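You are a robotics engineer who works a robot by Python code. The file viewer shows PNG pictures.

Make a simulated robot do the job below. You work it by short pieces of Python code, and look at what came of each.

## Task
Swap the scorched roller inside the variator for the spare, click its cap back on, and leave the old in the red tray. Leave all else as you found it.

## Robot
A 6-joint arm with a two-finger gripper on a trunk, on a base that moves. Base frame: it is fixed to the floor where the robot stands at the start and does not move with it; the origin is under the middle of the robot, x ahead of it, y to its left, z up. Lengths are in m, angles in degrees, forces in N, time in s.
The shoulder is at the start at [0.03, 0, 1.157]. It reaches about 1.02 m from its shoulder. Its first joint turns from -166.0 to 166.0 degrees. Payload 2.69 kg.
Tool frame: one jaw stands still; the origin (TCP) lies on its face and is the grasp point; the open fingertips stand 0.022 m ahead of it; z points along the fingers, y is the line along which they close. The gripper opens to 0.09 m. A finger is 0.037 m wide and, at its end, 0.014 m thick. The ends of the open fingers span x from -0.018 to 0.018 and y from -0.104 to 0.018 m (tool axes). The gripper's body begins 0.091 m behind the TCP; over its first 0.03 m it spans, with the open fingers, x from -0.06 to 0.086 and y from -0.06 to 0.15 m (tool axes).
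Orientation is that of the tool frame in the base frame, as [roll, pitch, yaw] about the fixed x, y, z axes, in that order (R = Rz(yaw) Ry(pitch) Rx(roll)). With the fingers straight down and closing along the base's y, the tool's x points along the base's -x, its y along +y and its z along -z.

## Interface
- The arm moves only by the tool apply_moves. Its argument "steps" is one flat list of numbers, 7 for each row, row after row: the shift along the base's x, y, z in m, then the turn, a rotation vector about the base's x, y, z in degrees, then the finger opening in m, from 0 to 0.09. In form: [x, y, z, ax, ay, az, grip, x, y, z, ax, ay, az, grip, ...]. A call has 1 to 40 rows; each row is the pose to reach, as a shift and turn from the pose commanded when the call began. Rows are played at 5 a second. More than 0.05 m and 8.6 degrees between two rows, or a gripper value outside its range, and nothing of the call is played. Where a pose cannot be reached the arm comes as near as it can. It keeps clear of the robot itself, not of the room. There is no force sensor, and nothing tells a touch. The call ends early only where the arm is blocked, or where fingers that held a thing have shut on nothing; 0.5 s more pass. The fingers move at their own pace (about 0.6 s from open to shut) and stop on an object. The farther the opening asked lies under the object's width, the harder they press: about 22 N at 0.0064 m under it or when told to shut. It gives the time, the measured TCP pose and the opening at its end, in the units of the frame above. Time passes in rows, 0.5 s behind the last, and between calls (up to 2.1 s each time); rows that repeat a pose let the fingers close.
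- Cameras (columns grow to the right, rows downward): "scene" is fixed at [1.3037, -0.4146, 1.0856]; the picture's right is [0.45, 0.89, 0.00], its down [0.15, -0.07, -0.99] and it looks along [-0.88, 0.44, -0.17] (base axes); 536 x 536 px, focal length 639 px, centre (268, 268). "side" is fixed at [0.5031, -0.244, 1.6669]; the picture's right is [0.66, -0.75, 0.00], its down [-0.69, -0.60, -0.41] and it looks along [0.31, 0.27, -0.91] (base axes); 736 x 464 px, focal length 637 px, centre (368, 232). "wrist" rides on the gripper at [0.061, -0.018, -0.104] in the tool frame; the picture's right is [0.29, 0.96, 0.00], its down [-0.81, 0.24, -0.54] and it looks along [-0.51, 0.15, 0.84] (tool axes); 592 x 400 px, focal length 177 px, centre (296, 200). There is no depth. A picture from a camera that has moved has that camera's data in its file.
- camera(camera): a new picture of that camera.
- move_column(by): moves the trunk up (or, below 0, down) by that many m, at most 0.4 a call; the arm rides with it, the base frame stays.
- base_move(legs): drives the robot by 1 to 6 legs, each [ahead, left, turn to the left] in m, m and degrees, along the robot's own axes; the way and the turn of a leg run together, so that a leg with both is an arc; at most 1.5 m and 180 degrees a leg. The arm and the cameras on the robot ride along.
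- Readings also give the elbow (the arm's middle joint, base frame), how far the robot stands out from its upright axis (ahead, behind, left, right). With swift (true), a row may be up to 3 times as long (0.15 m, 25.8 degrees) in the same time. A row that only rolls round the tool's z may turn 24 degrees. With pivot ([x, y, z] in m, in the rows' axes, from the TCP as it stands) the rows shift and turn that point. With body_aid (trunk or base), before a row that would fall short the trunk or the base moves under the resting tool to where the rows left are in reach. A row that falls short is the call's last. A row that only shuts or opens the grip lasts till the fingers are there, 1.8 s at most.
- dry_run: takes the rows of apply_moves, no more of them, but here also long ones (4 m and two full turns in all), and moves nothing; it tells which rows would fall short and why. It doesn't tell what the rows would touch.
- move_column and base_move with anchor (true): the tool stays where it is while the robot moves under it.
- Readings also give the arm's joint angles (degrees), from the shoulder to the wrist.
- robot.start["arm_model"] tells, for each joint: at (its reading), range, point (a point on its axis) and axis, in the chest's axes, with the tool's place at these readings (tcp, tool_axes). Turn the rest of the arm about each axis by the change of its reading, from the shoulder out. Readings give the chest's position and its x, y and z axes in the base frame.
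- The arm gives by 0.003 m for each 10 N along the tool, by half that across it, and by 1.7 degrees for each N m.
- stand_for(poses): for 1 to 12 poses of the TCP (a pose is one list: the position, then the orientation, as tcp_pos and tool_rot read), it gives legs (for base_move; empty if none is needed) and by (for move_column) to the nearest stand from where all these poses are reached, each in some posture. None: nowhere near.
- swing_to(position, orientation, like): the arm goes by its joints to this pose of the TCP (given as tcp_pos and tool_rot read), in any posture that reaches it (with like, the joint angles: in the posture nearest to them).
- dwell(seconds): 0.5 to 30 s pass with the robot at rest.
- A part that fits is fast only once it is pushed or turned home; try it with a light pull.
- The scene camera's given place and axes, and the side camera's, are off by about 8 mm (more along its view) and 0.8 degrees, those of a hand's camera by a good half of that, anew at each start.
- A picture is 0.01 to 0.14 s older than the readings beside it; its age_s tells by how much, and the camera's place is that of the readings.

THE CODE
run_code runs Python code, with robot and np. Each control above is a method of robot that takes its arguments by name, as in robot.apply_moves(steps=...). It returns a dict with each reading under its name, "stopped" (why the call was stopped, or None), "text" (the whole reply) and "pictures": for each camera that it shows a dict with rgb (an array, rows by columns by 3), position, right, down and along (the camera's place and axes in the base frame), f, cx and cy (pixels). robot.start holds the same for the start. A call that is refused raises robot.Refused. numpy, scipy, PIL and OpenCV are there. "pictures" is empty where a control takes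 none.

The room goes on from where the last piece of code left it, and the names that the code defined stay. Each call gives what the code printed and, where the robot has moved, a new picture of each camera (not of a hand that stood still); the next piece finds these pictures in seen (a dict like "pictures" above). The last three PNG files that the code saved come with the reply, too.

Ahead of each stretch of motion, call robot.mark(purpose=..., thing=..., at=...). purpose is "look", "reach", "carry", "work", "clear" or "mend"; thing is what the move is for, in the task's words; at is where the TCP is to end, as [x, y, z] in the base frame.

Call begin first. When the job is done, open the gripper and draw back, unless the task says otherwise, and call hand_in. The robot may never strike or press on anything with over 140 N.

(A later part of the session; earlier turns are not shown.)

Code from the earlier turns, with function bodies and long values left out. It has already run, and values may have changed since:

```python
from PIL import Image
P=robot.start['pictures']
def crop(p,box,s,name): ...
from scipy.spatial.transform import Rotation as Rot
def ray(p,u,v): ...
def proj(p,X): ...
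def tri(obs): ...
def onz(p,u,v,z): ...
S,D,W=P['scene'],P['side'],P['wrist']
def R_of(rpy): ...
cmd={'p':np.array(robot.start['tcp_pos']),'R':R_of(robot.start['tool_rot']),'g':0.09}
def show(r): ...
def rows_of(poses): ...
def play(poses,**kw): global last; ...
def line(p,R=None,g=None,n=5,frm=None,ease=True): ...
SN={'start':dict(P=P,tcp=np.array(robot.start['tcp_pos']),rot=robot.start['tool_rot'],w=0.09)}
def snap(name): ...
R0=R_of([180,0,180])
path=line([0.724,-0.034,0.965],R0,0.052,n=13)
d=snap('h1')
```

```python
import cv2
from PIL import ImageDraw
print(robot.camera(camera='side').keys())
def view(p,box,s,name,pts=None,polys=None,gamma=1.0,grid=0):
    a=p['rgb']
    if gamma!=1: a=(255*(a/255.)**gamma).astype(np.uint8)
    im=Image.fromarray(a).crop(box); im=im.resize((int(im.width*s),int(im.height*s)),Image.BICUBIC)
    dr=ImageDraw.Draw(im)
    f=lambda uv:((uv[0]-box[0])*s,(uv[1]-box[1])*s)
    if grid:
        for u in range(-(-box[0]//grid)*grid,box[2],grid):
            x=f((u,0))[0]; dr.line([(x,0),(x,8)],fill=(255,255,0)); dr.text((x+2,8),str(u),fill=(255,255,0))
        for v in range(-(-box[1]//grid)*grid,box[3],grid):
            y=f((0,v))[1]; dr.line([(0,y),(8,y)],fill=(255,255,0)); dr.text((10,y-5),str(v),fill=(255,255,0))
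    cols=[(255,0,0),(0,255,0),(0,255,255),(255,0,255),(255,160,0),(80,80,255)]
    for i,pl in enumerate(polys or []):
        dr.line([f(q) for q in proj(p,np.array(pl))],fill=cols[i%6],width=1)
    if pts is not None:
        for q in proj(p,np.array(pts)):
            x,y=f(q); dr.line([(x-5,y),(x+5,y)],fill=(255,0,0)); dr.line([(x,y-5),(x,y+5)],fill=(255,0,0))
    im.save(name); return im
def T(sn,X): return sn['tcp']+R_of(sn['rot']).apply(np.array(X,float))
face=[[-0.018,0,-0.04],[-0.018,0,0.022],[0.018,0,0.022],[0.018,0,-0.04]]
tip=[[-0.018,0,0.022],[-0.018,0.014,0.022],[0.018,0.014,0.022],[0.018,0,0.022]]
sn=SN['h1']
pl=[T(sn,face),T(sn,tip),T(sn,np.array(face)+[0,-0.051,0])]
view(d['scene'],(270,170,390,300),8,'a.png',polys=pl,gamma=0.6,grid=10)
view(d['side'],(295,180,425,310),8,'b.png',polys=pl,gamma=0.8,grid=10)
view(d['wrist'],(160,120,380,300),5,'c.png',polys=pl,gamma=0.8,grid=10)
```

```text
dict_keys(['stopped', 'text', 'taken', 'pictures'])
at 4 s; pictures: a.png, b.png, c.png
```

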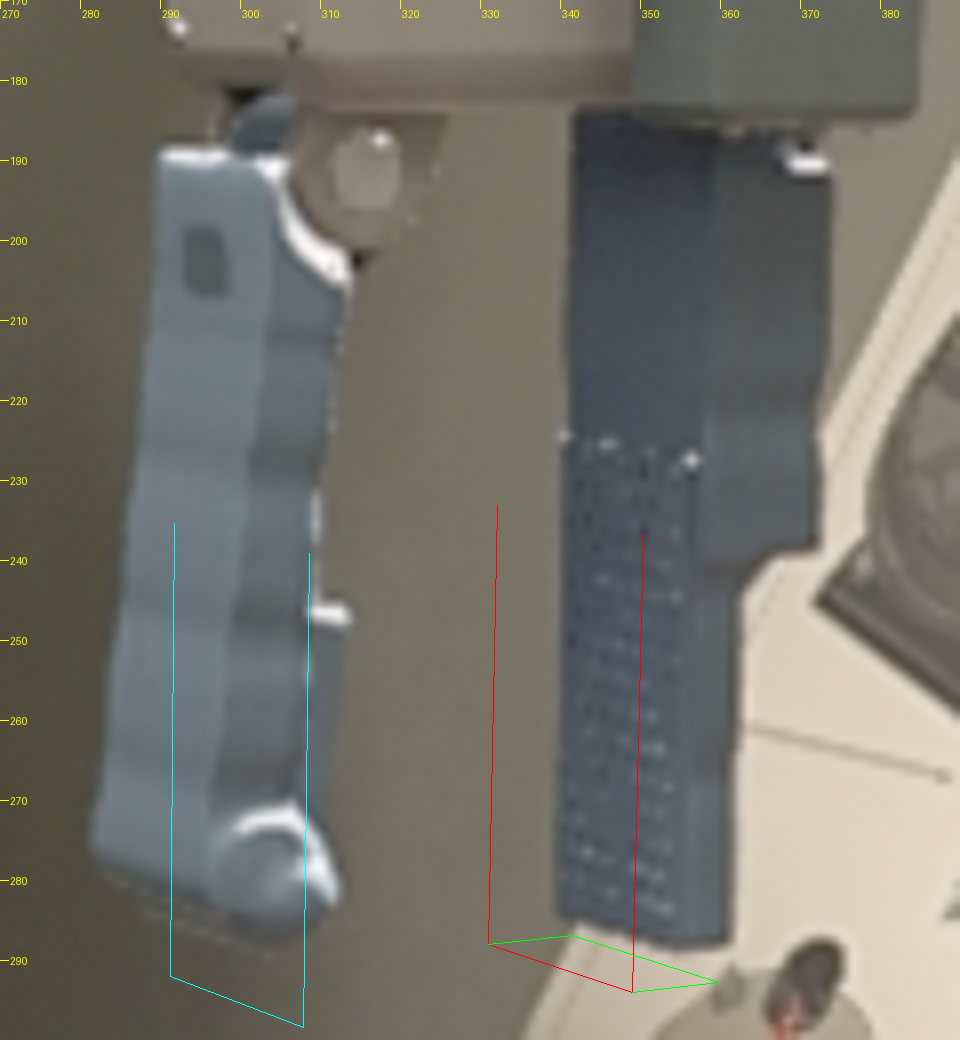

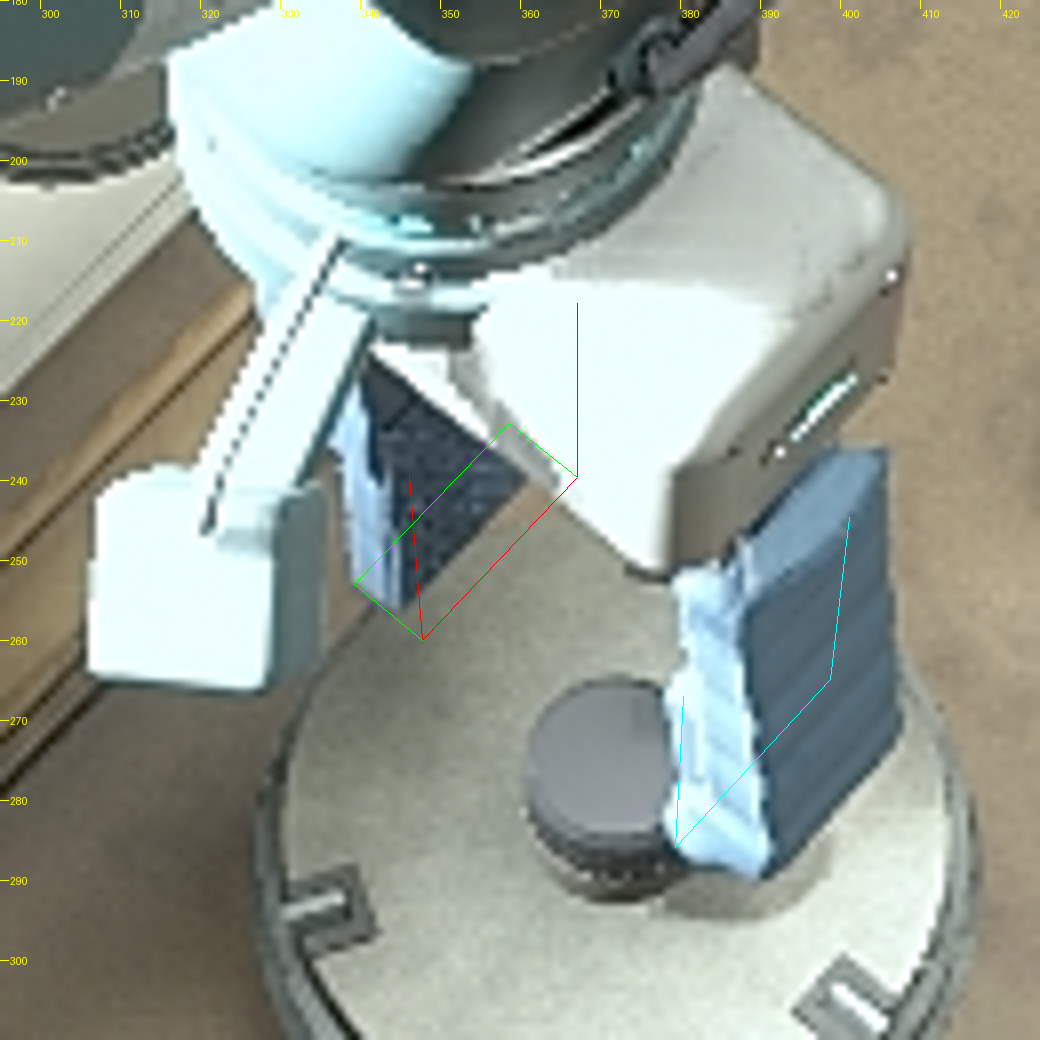

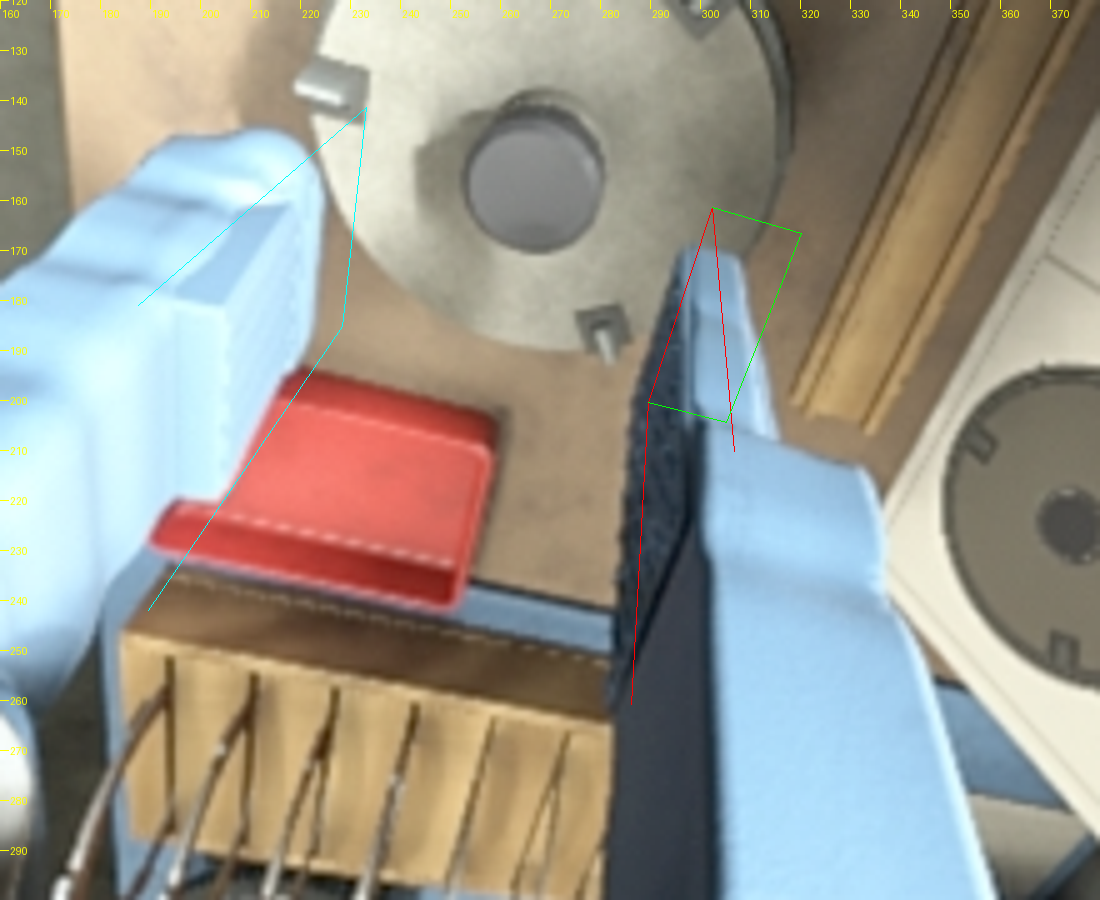

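```python
from scipy.optimize import least_squares
from scipy.sparse import lil_matrix
CAL={'scene':np.zeros(6),'side':np.zeros(6),'wrist':np.zeros(6)}
def adj(p,x):
    M=np.stack([p['right'],p['down'],p['along']],1)
    U,_,Vt=np.linalg.svd(M); M=U@Vt
    M2=M@Rot.from_rotvec(x[3:6]).as_matrix()
    q=dict(p); q['position']=np.array(p['position'])+M@x[:3]; q['right'],q['down'],q['along']=M2.T
    return q
def C(sn,c): return adj(SN[sn]['P'][c],CAL[c])
def ortho(p,O,e1,e2,n1,n2,res,color=False):
    a,b=np.meshgrid(np.arange(n1)*res,np.arange(n2)*res)
    X=np.array(O)+a[...,None]*np.array(e1)+b[...,None]*np.array(e2)
    uv=proj(p,X).astype(np.float32)-0.5
    z=(X-p['position'])@p['along']
    im=p['rgb'] if color else cv2.cvtColor(p['rgb'],cv2.COLOR_RGB2GRAY).astype(np.float32)
    out=cv2.remap(im,uv[...,0],uv[...,1],cv2.INTER_CUBIC)
    H,Wd=p['rgb'].shape[:2]
    ok=(uv[...,0]>1)&(uv[...,0]<Wd-2)&(uv[...,1]>1)&(uv[...,1]<H-2)&(z>0)
    return out,ok,X
eb=np.array([0,-np.sin(np.radians(29.5)),-np.cos(np.radians(29.5))])
BO=np.array([0.44,0.169,0.9255])-eb*0.17
BOARD=(BO,[1,0,0],eb,450,320,0.001)
ims=[ortho(C(s,c),*BOARD,color=True)[0] for s,c in [('start','side'),('start','scene'),('start','wrist'),('h1','wrist')]]
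Image.fromarray(np.vstack([np.hstack(ims[:2]),np.hstack(ims[2:])])).resize((1350,960)).save('a.png')
TABLE=([0.38,0.12,0.80],[1,0,0],[0,-1,0],570,350,0.001)
ims=[ortho(C(s,c),*TABLE,color=True)[0] for s,c in [('start','side'),('start','scene'),('start','wrist'),('h1','wrist')]]
Image.fromarray(np.vstack([np.hstack(ims[:2]),np.hstack(ims[2:])])).resize((1425,875)).save('b.png')
```

```text
at 4 s; pictures: a.png, b.png
```

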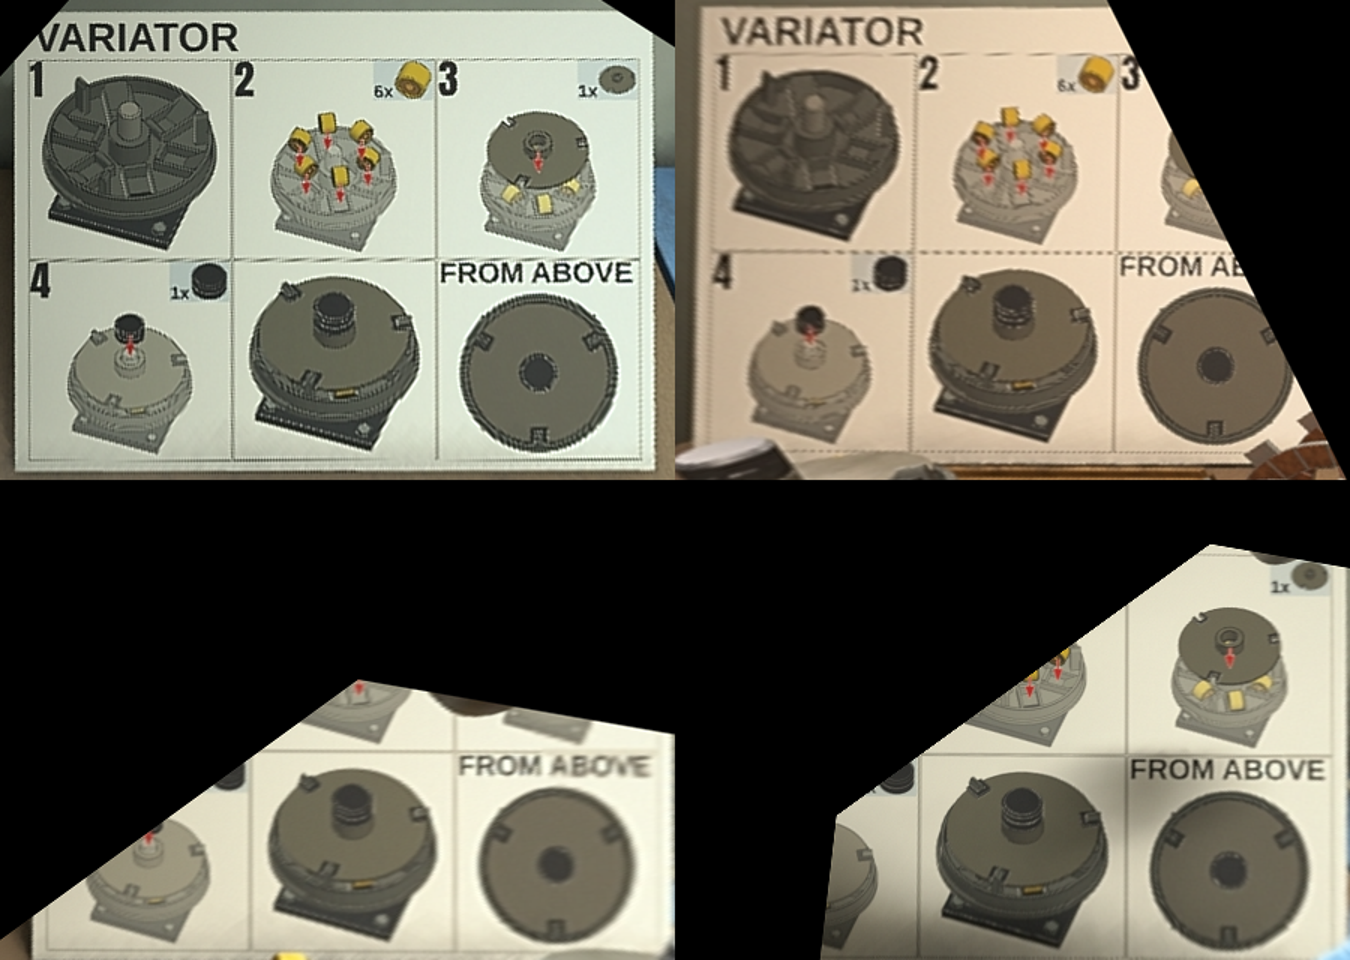

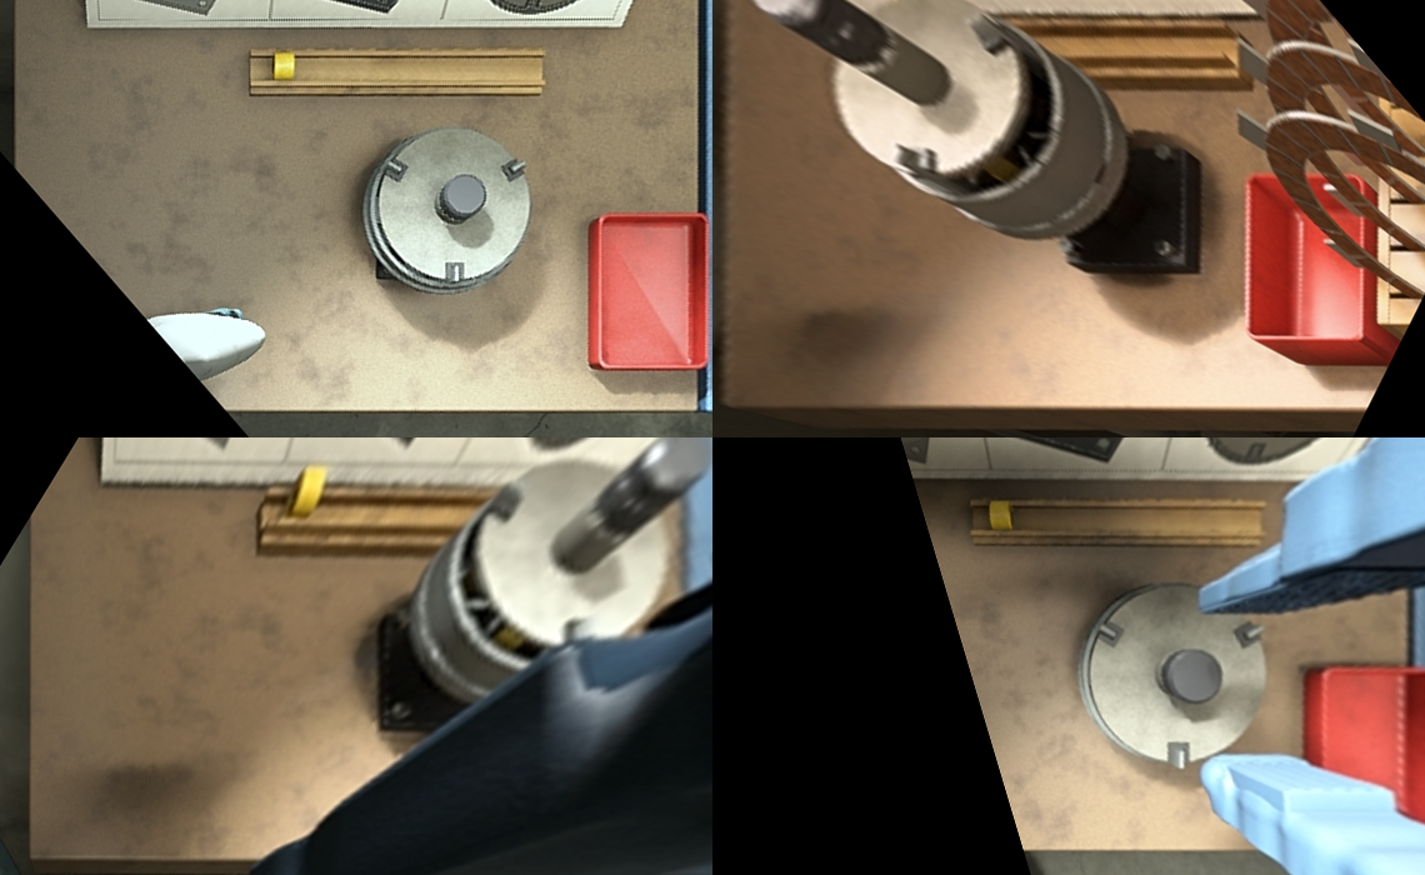

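```python
def bp(a,s1,s2): return cv2.GaussianBlur(a,(0,0),s1)-cv2.GaussianBlur(a,(0,0),s2)
def match(sn,c,plane,kind,srch,hw,step,thr,s1,s2,mask=None):
    pr,pb=C('start','side'),C(sn,c)
    A,okA,X=ortho(pr,*plane); B,okB,_=ortho(pb,*plane)
    if mask is not None: okA=okA&mask(X)
    A=bp(np.log(np.clip(A,5,None)),s1,s2);B=bp(np.log(np.clip(B,5,None)),s1,s2)
    out=[]; H,Wd=A.shape
    for y in range(hw+srch,H-hw-srch,step):
        for x in range(hw+srch,Wd-hw-srch,step):
            if not okA[y-hw:y+hw+1,x-hw:x+hw+1].all(): continue
            t=A[y-hw:y+hw+1,x-hw:x+hw+1]
            gy,gx=np.gradient(t); ev=np.linalg.eigvalsh([[(gx*gx).mean(),(gx*gy).mean()],[(gx*gy).mean(),(gy*gy).mean()]])
            if ev[0]<0.2*ev[1]: continue
            m=cv2.matchTemplate(B[y-hw-srch:y+hw+srch+1,x-hw-srch:x+hw+srch+1],t,cv2.TM_CCOEFF_NORMED)
            j,i=np.unravel_index(m.argmax(),m.shape)
            if m[j,i]<thr or min(i,j)==0 or max(i,j)==2*srch: continue
            yy,xx=y+j-srch,x+i-srch
            if not okB[max(0,yy-hw-6):yy+hw+7,max(0,xx-hw-6):xx+hw+7].all(): continue
            dx=0.5*(m[j,i-1]-m[j,i+1])/(m[j,i-1]-2*m[j,i]+m[j,i+1]);dy=0.5*(m[j-1,i]-m[j+1,i])/(m[j-1,i]-2*m[j,i]+m[j+1,i])
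            Xb=np.array(plane[0])+(xx+dx)*plane[5]*np.array(plane[1])+(yy+dy)*plane[5]*np.array(plane[2])
            out.append(np.r_[proj(pr,X[y,x]),proj(pb,Xb)])
    return np.array(out).reshape(-1,4)
def tmask(X):
    x,y=X[...,0],X[...,1]
    m=(y<0.092)&(y>-0.2)&(x>0.40)&(x<0.93)
    m&=~((x>0.57)&(x<0.825)&(y>0.035))
    m&=np.hypot(x-0.738,y+0.048)>0.08
    m&=~((x>0.84)&(y<-0.04)); m&=~((x<0.60)&(y<-0.12))
    return m
MT={}
def domatch(sn,c,srch=16,table=True):
    MT[(sn,c,'b')]=match(sn,c,BOARD,'b',srch,14,14,0.8,1.3,6)
    if c=='wrist' and table: MT[(sn,c,'t')]=match(sn,c,TABLE,'t',srch,18,14,0.65,1.8,7,tmask)
    print(sn,c,[len(MT[k]) for k in MT if k[:2]==(sn,c)])
for s,c in [('start','scene'),('start','wrist'),('h1','wrist')]: domatch(s,c)
# free points, and points on the tool
FREE={'cap':[('start','scene',(325,335.75)),('start','side',(372.1,274.7)),('start','wrist',(392.5,334.2)),('h1','wrist',(266.5,156.8))]}
TOOL={'pa':([0.016,0,0.021],[0.002,0.0005,0.0015],[('h1','scene',(339.4,284.3)),('h1','side',(345.5,256.3)),('h1','wrist',(296.3,169.5))]),
      'pb':([-0.016,0,0.021],[0.002,0.0005,0.0015],[('h1','scene',(354.8,288.7))]),
      'pc':([0.016,0,-0.047],[0.002,0.0005,0.005],[('h1','scene',(340.4,224.4)),('h1','wrist',(297.5,224))]),
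      'pd':([-0.016,0,-0.047],[0.002,0.0005,0.005],[('h1','scene',(356.4,227.4)),('h1','wrist',(281.5,262))])}
PL=np.array([0.169,0.0,np.tan(np.radians(29.5)),0.80])
VN={}
def bundle(verbose=True):
    global PL
    views=sorted({k[0] for k in MT if k[1]=='wrist'}|{o[0] for v in FREE.values() for o in v if o[1]=='wrist'})
    fk,tk=list(FREE),list(TOOL)
    x0=np.r_[CAL['scene'],CAL['side'],CAL['wrist'],PL,np.zeros(6*len(views)),np.ravel([tri([(C(s,c),uv) for s,c,uv in FREE[k]])[0] for k in fk]),np.ravel([TOOL[k][0] for k in tk])]
    o1=22;o2=o1+6*len(views);o3=o2+3*len(fk)
    def res(x,det=False):
        cal={'scene':x[:6],'side':x[6:12],'wrist':x[12:18]}; pl=x[18:22]; cache={}
        def cam(s,c,noise=True):
            key=(s if c=='wrist' else '',c,noise)
            if key not in cache:
                p=adj(SN[s]['P'][c],cal[c])
                if c=='wrist' and noise and s in views: p=adj(p,x[o1+6*views.index(s):][:6])
                cache[key]=p
            return cache[key]
        out={}
        out['prior']=np.r_[x[:6]/[.006,.006,.01,.01,.01,.01],x[6:12]/[.006,.006,.01,.01,.01,.01],x[12:18]/[.004,.004,.005,.006,.006,.006],x[o1:o2]/np.tile([.0004]*3+[.0012]*3,len(views))]
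        pr=cam('start','side')
        for (s,c,k),m in MT.items():
            if not len(m): continue
            dd=pr['along']+np.outer((m[:,0]-pr['cx'])/pr['f'],pr['right'])+np.outer((m[:,1]-pr['cy'])/pr['f'],pr['down'])
            if k=='b': n=np.array([-pl[1],1,-pl[2]]); p0=np.array([0.66,pl[0],0.9255])
            else: n=np.array([0,0,1.]); p0=np.array([0,0,pl[3]])
            X=pr['position']+dd*(((p0-pr['position'])@n)/(dd@n))[:,None]
            e=(proj(cam(s,c),X)-m[:,2:]).ravel()/(0.5 if k=='b' else 0.7)
            out[(s,c,k)]=np.sign(e)*np.sqrt(np.log1p(e*e)) if not det else e
        for i,k in enumerate(fk):
            out[k]=np.ravel([proj(cam(s,c),x[o2+3*i:][:3])-uv for s,c,uv in FREE[k]])/0.7
        for i,k in enumerate(tk):
            Xt=x[o3+3*i:][:3]
            out[k]=np.r_[(Xt-TOOL[k][0])/TOOL[k][1],np.ravel([(proj(cam(s,c,False),T(SN[s],Xt))-uv)/(1.2 if c=='wrist' else 0.7) for s,c,uv in TOOL[k][2]])]
        a,b,c_,d_=[x[o3+3*i:][:3] for i in range(4)]
        out['sym']=np.r_[a[0]+b[0],a[2]-b[2],c_[0]+d_[0],c_[2]-d_[2]]/0.0004
        return out if det else np.concatenate(list(out.values()))
    sol=least_squares(res,x0,x_scale=0.001,method='trf',max_nfev=200)
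    x=sol.x
    CAL.update(scene=x[:6],side=x[6:12],wrist=x[12:18]); PL=x[18:22]
    for i,s in enumerate(views): VN[s]=x[o1+6*i:][:6]
    sd=np.sqrt(np.diag(np.linalg.inv(sol.jac.T@sol.jac)))
    if verbose:
        print(CAL,'plane',PL,sd[18:22],'wrist sd',sd[12:18])
        for k,v in res(x,True).items(): print(k,len(v),'med',round(float(np.median(abs(v))),2),'max',round(float(abs(v).max()),1))
        for i,k in enumerate(fk): print(k,x[o2+3*i:][:3],sd[o2+3*i:][:3])
        for i,k in enumerate(tk): print(k,x[o3+3*i:][:3])
    return {k:x[o2+3*i:][:3] for i,k in enumerate(fk)}
F=bundle()
```

```text
start scene [241]
start wrist [92, 83]
h1 wrist [128, 50]
{'scene': array([-0.0036,  0.0038,  0.0076, -0.0005, -0.0043, -0.0019]), 'side': array([ 0.0017, -0.0006,  0.0088, -0.004 ,  0.0043,  0.0019]), 'wrist': array([ 0.0036, -0.0021, -0.0084, -0.0046, -0.0009, -0.0011])} plane [ 0.1595 -0.0027  0.5792  0.7999] [0.001  0.0023 0.0035 0.0012] wrist sd [0.0005 0.0008 0.0012 0.0019 0.002  0.0019]
prior 30 med 0.25 max 1.7
('start', 'scene', 'b') 482 med 0.19 max 1.7
('start', 'wrist', 'b') 184 med 0.25 max 1.2
('start', 'wrist', 't') 166 med 0.15 max 22.3
('h1', 'wrist', 'b') 256 med 0.21 max 2.2
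('h1', 'wrist', 't') 100 med 0.31 max 11.9
cap 8 med 0.63 max 1.1
pa 9 med 0.26 max 0.5
pb 5 med 0.26 max 0.5
pc 7 med 0.22 max 0.4
pd 7 med 0.22 max 0.7
sym 4 med 0.15 max 0.3
cap [ 0.7261 -0.0631  0.8932] [0.0008 0.0007 0.0012]
pa [ 0.015  -0.0001  0.0209]
pb [-0.015   0.0001  0.0208]
pc [ 0.0152  0.     -0.0452]
pd [-0.0152 -0.     -0.045 ]
at 4 s; pictures: none, as the robot has not moved
```

```python
def setplanes():
    global BOARD,TABLE
    eb=np.array([0,-PL[2],-1]);eb/=np.linalg.norm(eb)
    e1=np.array([1,PL[1],0]);e1/=np.linalg.norm(e1)
    BOARD=(np.array([0.66,PL[0],0.9255])-e1*0.22-eb*0.17,e1,eb,450,320,0.001)
    TABLE=([0.38,0.12,PL[3]],[1,0,0],[0,-1,0],570,350,0.001)
setplanes()
for s,c in [('start','scene'),('start','wrist'),('h1','wrist')]: domatch(s,c,srch=4)
F=bundle()
def CV(sn,c):
    p=C(sn,c)
    return adj(p,VN[sn]) if c=='wrist' and sn in VN else p
def circ(c,r,z,n=72):
    a=np.linspace(0,2*np.pi,n+1); return np.c_[c[0]+r*np.cos(a),c[1]+r*np.sin(a),np.full(n+1,z)]
c0=F['cap'][:2]
pl=[circ(c0,0.015,0.8915),circ(c0,0.015,0.878),circ(c0,0.015,0.8655),circ(c0,0.056,0.8655),circ(c0,0.060,0.855)]
view(C('start','scene'),(260,320,400,420),8,'a.png',polys=pl,gamma=0.8,grid=10)
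view(C('start','side'),(315,230,430,350),8,'b.png',polys=pl,grid=10)
view(CV('h1','wrist'),(205,80,330,200),8,'c.png',polys=pl,grid=10)
```

```text
start scene [249]
start wrist [87, 149]
h1 wrist [127, 44]
{'scene': array([-0.0034,  0.0041,  0.0079, -0.0001, -0.0045, -0.0023]), 'side': array([ 0.0027,  0.0003,  0.0089, -0.003 ,  0.0029,  0.0024]), 'wrist': array([ 0.0035, -0.002 , -0.0083, -0.0039,  0.0001, -0.0006])} plane [ 0.1594 -0.0023  0.5788  0.7999] [0.0009 0.0022 0.0033 0.0012] wrist sd [0.0005 0.0008 0.0012 0.0018 0.0018 0.0018]
prior 30 med 0.18 max 1.7
('start', 'scene', 'b') 498 med 0.19 max 4.7
('start', 'wrist', 'b') 174 med 0.25 max 1.1
('start', 'wrist', 't') 298 med 0.1 max 2.1
('h1', 'wrist', 'b') 254 med 0.22 max 3.0
('h1', 'wrist', 't') 88 med 0.25 max 3.2
cap 8 med 0.66 max 1.1
pa 9 med 0.24 max 0.5
pb 5 med 0.27 max 0.5
pc 7 med 0.22 max 0.4
pd 7 med 0.26 max 0.7
sym 4 med 0.15 max 0.3
cap [ 0.726  -0.0631  0.8931] [0.0008 0.0007 0.0012]
pa [ 0.015  -0.0001  0.0209]
pb [-0.0151  0.0001  0.0208]
pc [ 0.0152  0.     -0.0452]
pd [-0.0152 -0.     -0.045 ]
at 4 s; pictures: a.png, b.png, c.png
```

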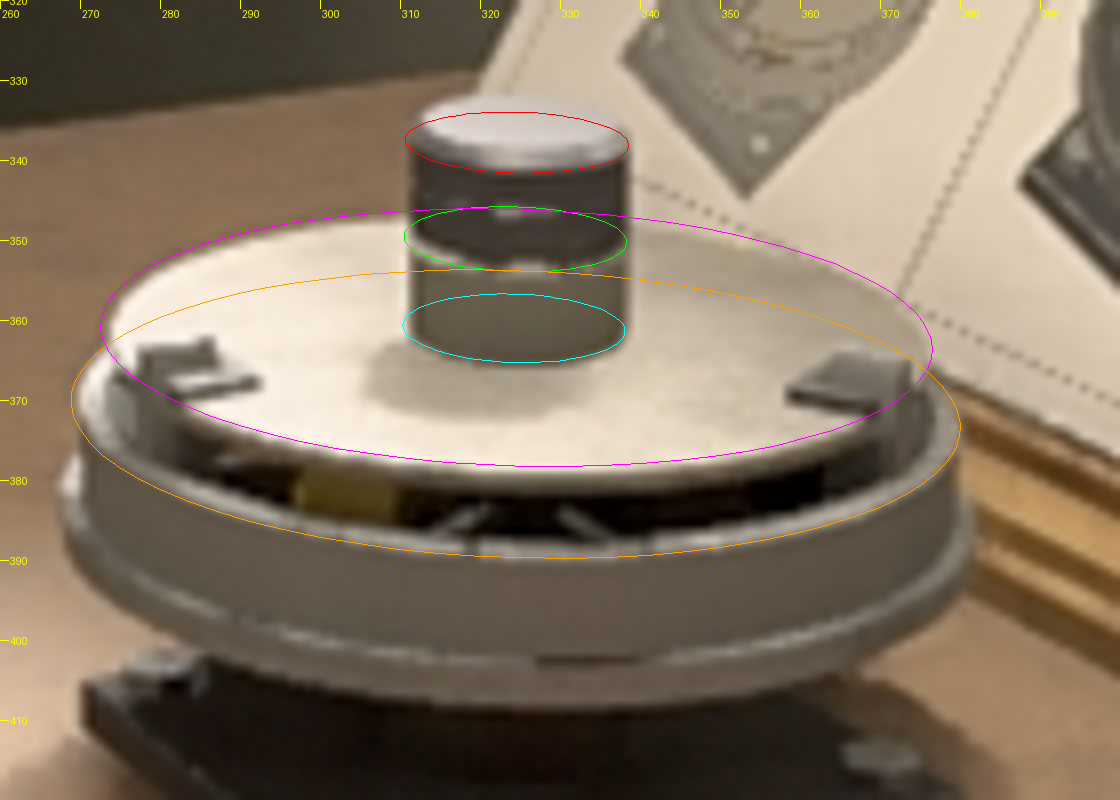

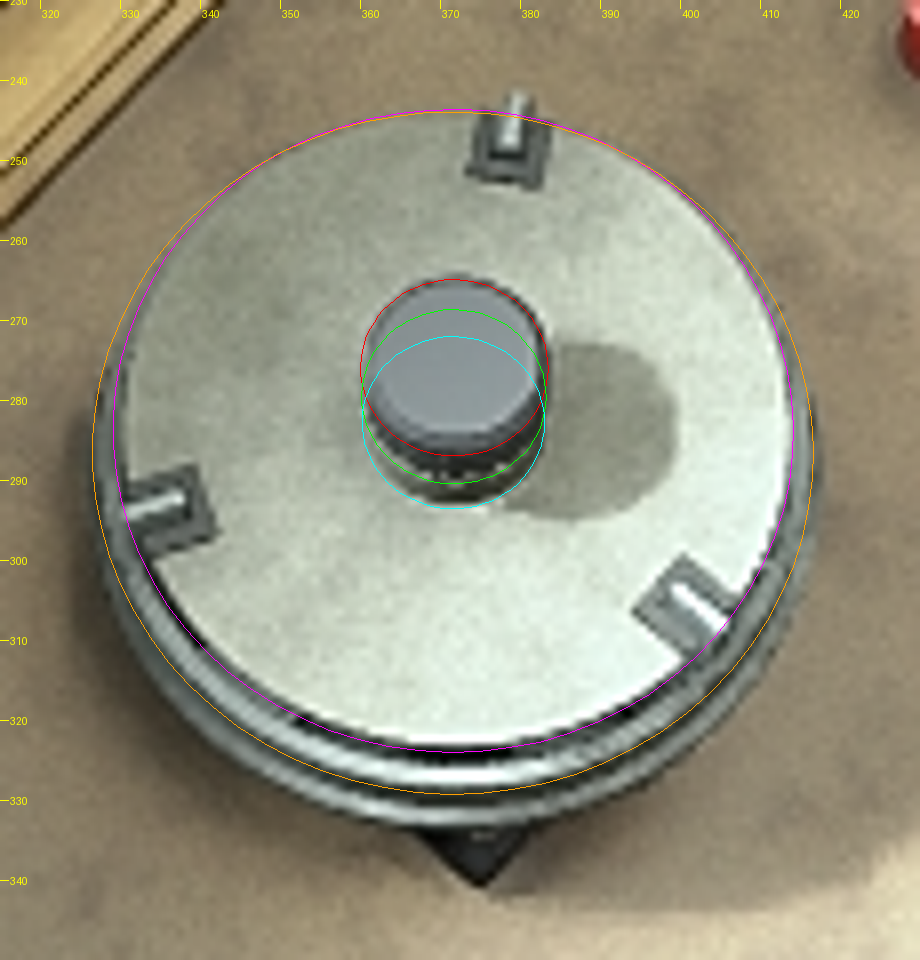

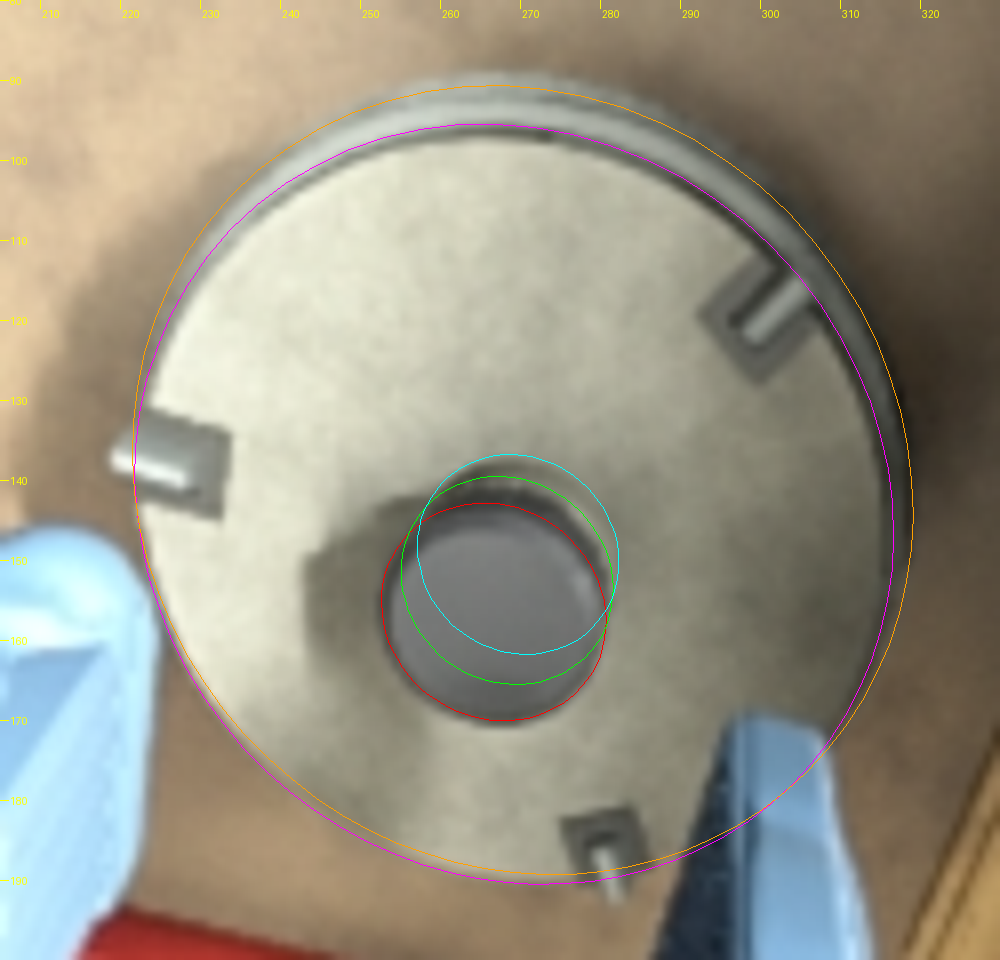

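```python
def toolplane(sn,c,x,y0=-0.11,y1=0.035,z0=-0.10,z1=0.04,res=0.00025,gamma=0.6):
    s=SN[sn];R=R_of(s['rot'])
    im,_,_=ortho(C(sn,c),T(s,[x,y0,z0]),R.apply([0,1,0]),R.apply([0,0,1]),int((y1-y0)/res),int((z1-z0)/res),res,color=True)
    im=Image.fromarray((255*(im/255.)**gamma).astype(np.uint8));dr=ImageDraw.Draw(im)
    for y in np.arange(np.ceil(y0*100),y1*100):
        dr.text(((y/100-y0)/res,0),str(int(y*10)),fill=(255,255,0))
        for z in np.arange(np.ceil(z0*100),z1*100):
            u,v=(y/100-y0)/res,(z/100-z0)/res; dr.line([(u-2,v),(u+2,v)],fill=(255,0,0));dr.line([(u,v-2),(u,v+2)],fill=(255,0,0))
    for z in np.arange(np.ceil(z0*100),z1*100): dr.text((0,(z/100-z0)/res),str(int(z*10)),fill=(255,255,0))
    return np.array(im)
Image.fromarray(np.vstack([np.hstack([toolplane('h1','scene',-0.016),toolplane('h1','wrist',0.016,gamma=1.5)]),np.hstack([toolplane('h1','side',0.016,gamma=1.5),toolplane('start','wrist',0.016,gamma=0.45)])])).save('a.png')
```

```text
at 4 s; pictures: a.png
```

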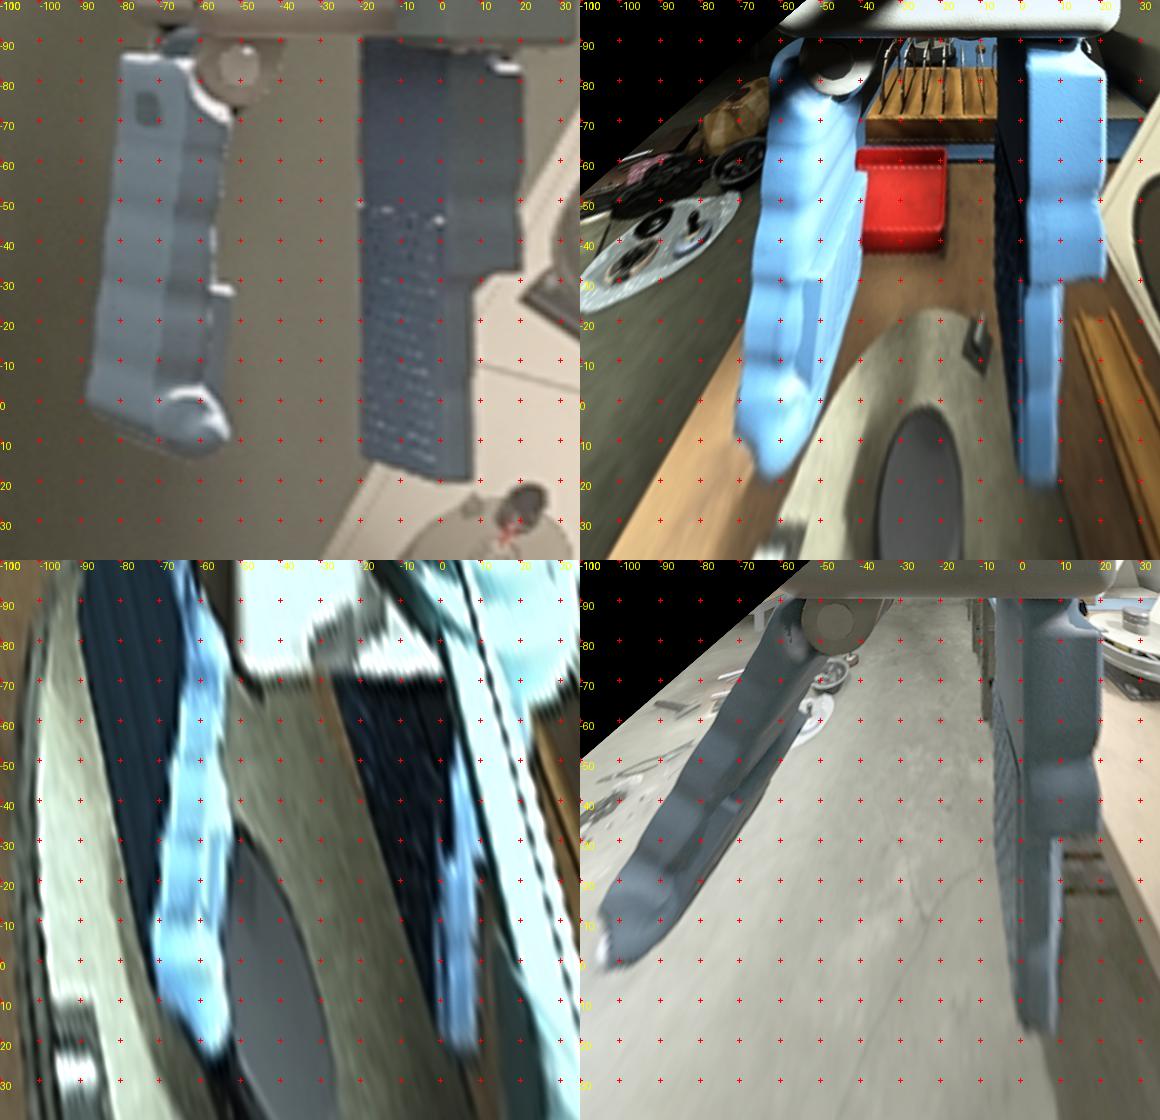

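```python
robot.mark(purpose='reach',thing='variator cap',at=[0.7263,-0.0484,0.8975])
path=[]
p0=cmd['p'].copy(); p1=np.array([0.7263,-0.0455,0.897])
for i in range(1,8):
    t=i/7; s=t*t*(3-2*t); h=min(1,t*1.6); h=h*h*(3-2*h)
    path.append((np.r_[p0[:2]+(p1-p0)[:2]*h,p0[2]+(p1-p0)[2]*s],R0,0.052+(0.042-0.052)*h))
r=play(path)
d=snap('c1')
c0=np.array([0.7263,-0.0632])
face=[[-0.015,0,-0.045],[-0.015,0,0.021],[0.015,0,0.021],[0.015,0,-0.045]]
pl=[T(SN['c1'],face),circ(c0,0.0148,0.8915),circ(c0,0.055,0.8655)]
view(C('c1','scene'),(260,280,400,400),8,'a.png',polys=pl,gamma=0.6,grid=10)
view(C('c1','wrist'),(170,90,360,270),5,'b.png',polys=pl,grid=10)
Image.fromarray(np.hstack([toolplane('c1','scene',-0.016,y0=-0.08,z0=-0.05,res=0.00015),toolplane('c1','wrist',0.016,y0=-0.08,z0=-0.05,res=0.00015,gamma=1.5)])).save('c.png')
```

```text
stopped None | tcp [0.7265, -0.0457, 0.8994] rot [-179.9, 0.2, 180.0] w 0.0411 | cmd [ 0.7263 -0.0455  0.897 ] [180.   0. 180.] | q [3.7, 59.1, 0.0, 67.4, -0.3, 53.1, -3.4] t 6.0
at 6 s; pictures: scene, wrist, side, a.png, b.png, c.png
```

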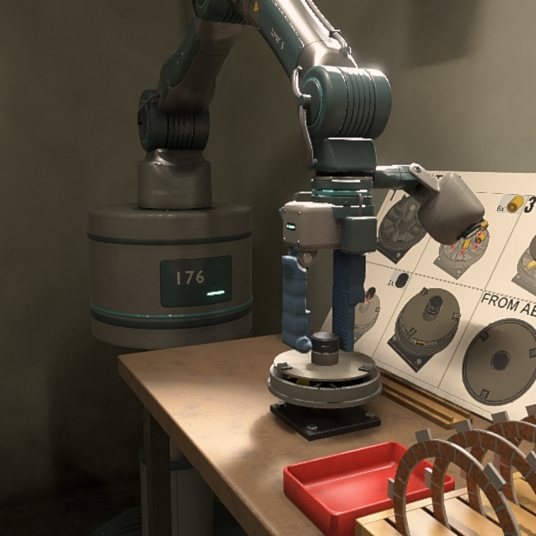

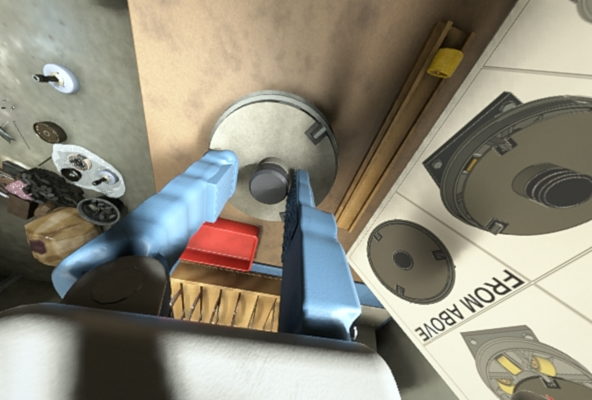

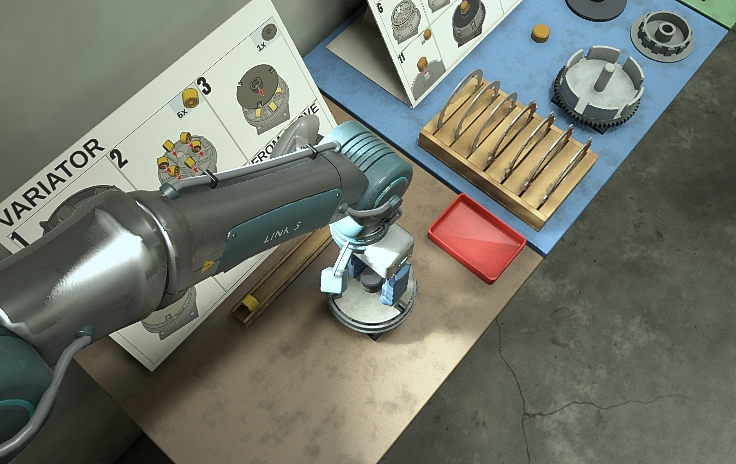

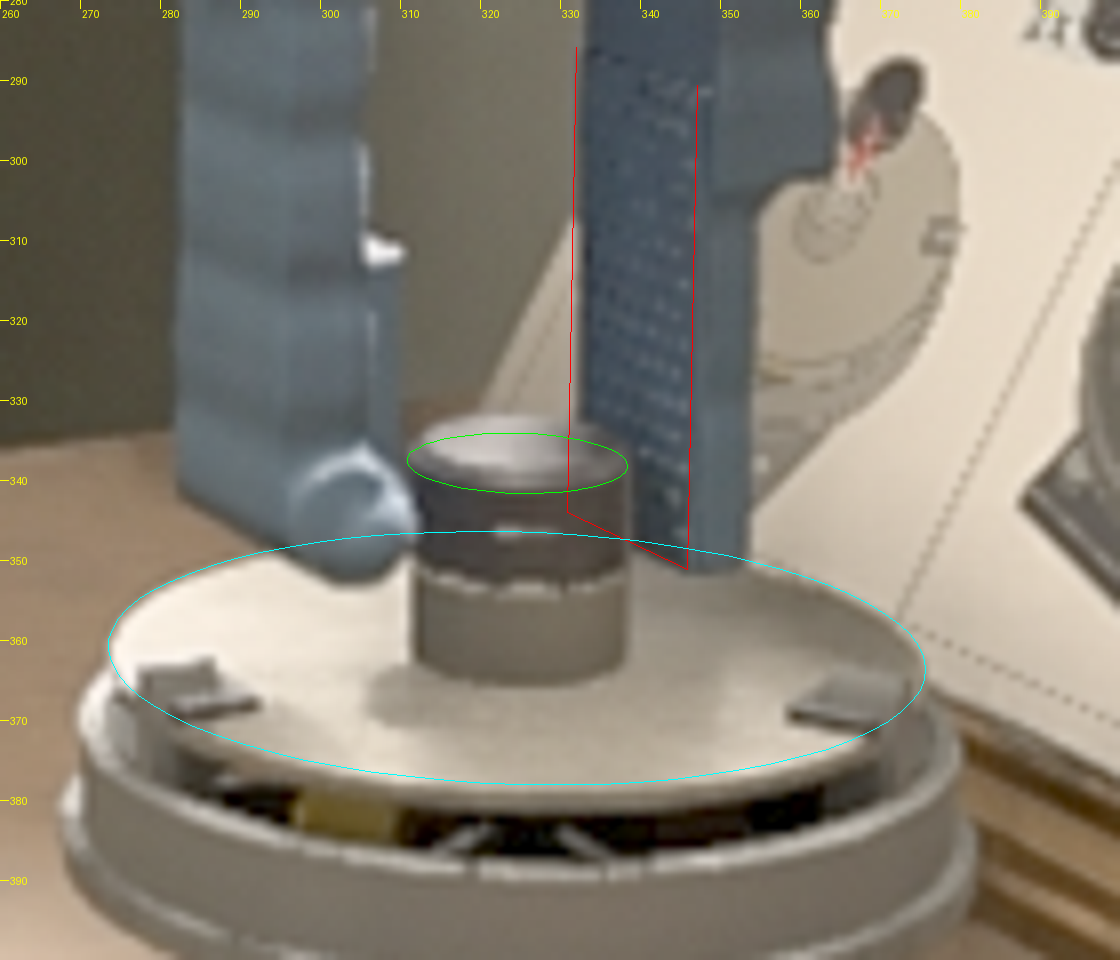

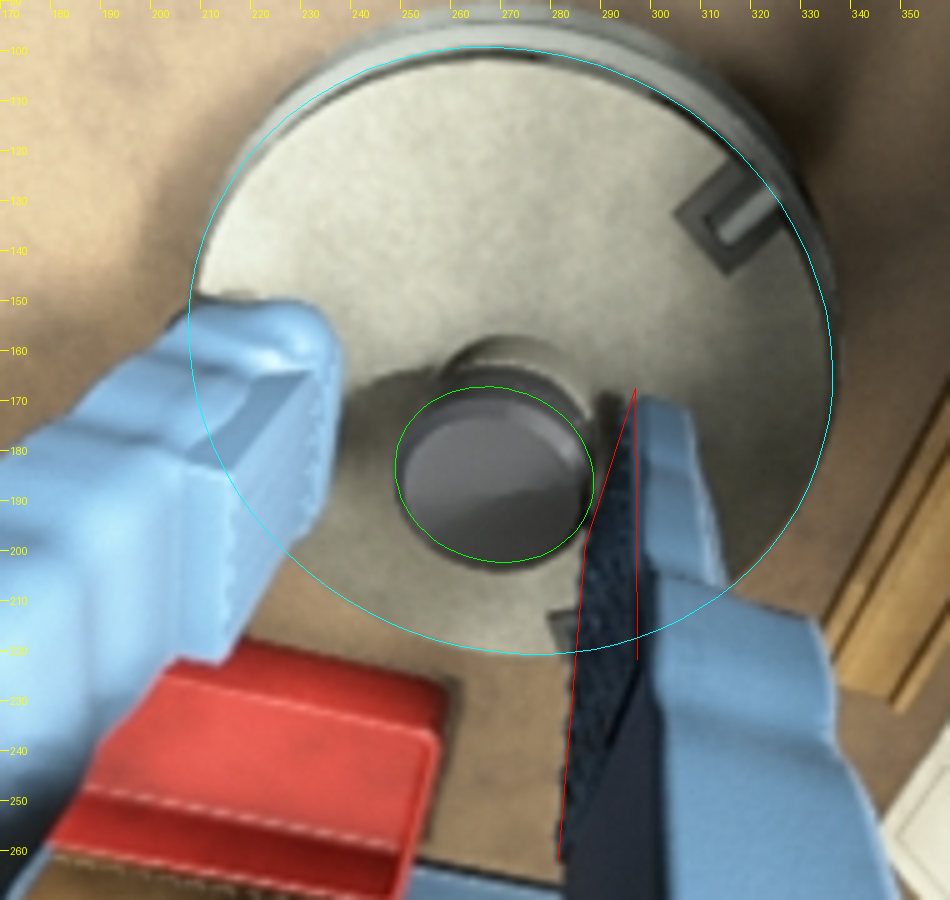

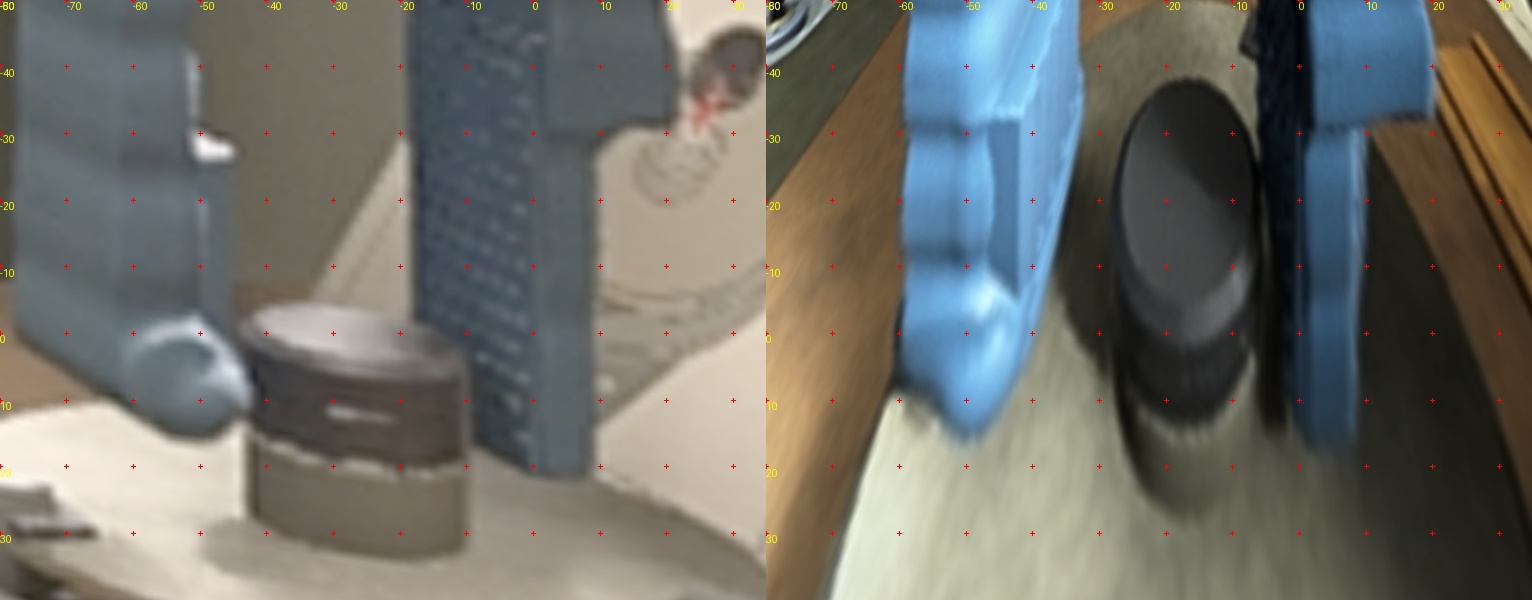

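```python
def camM(p):
    M=np.stack([p['right'],p['down'],p['along']],1);U,_,Vt=np.linalg.svd(M);return U@Vt
for s in SN:
    p=SN[s]['P']['wrist'];R=R_of(SN[s]['rot'])
    print(s,R.inv().apply(p['position']-SN[s]['tcp']),(R.inv()*Rot.from_matrix(camM(p))).as_rotvec(degrees=True))
print(seen['wrist']['position'],d['wrist']['position'],{k:v['position'] for k,v in last['pictures'].items()})
print(last['text'])
print(robot.camera(camera='wrist')['text'])
```

```text
start [ 0.0603 -0.0184 -0.1042] [-27.9654 -20.68    71.1247]
h1 [ 0.0615 -0.0182 -0.1048] [-27.9276 -20.7626  71.2409]
c1 [ 0.0592 -0.0175 -0.1037] [-27.708  -20.7544  71.2692]
[ 0.6669 -0.063   1.0029] [ 0.6669 -0.063   1.0029] {}
clock: 6.0
tcp_pos: [0.7265, -0.0457, 0.8994]
tool_rot: [-179.9, 0.2, 180.0]
width: 0.0411
joint angles: [3.7, 59.1, 0.0, 67.4, -0.3, 53.1, -3.4]
elbow: [0.3991, -0.026, 1.3321]
joints allow a turn about the tool's z of: [170.0, -160.0]
trunk travel left (down, up): [-0.226, 0.314]
robot x, y, heading: [0.0017, -0.0013, -0.2]
stands out: [0.811, 0.27, 0.27, 0.27]
chest position: [0.0049, 0.0005, 1.1564]
chest axes: [[1.0, 0.0, -0.0041], [0.0, 1.0, 0.0002], [0.0041, -0.0002, 1.0]]
taken
at 6 s; pictures: none, as the robot has not moved
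```

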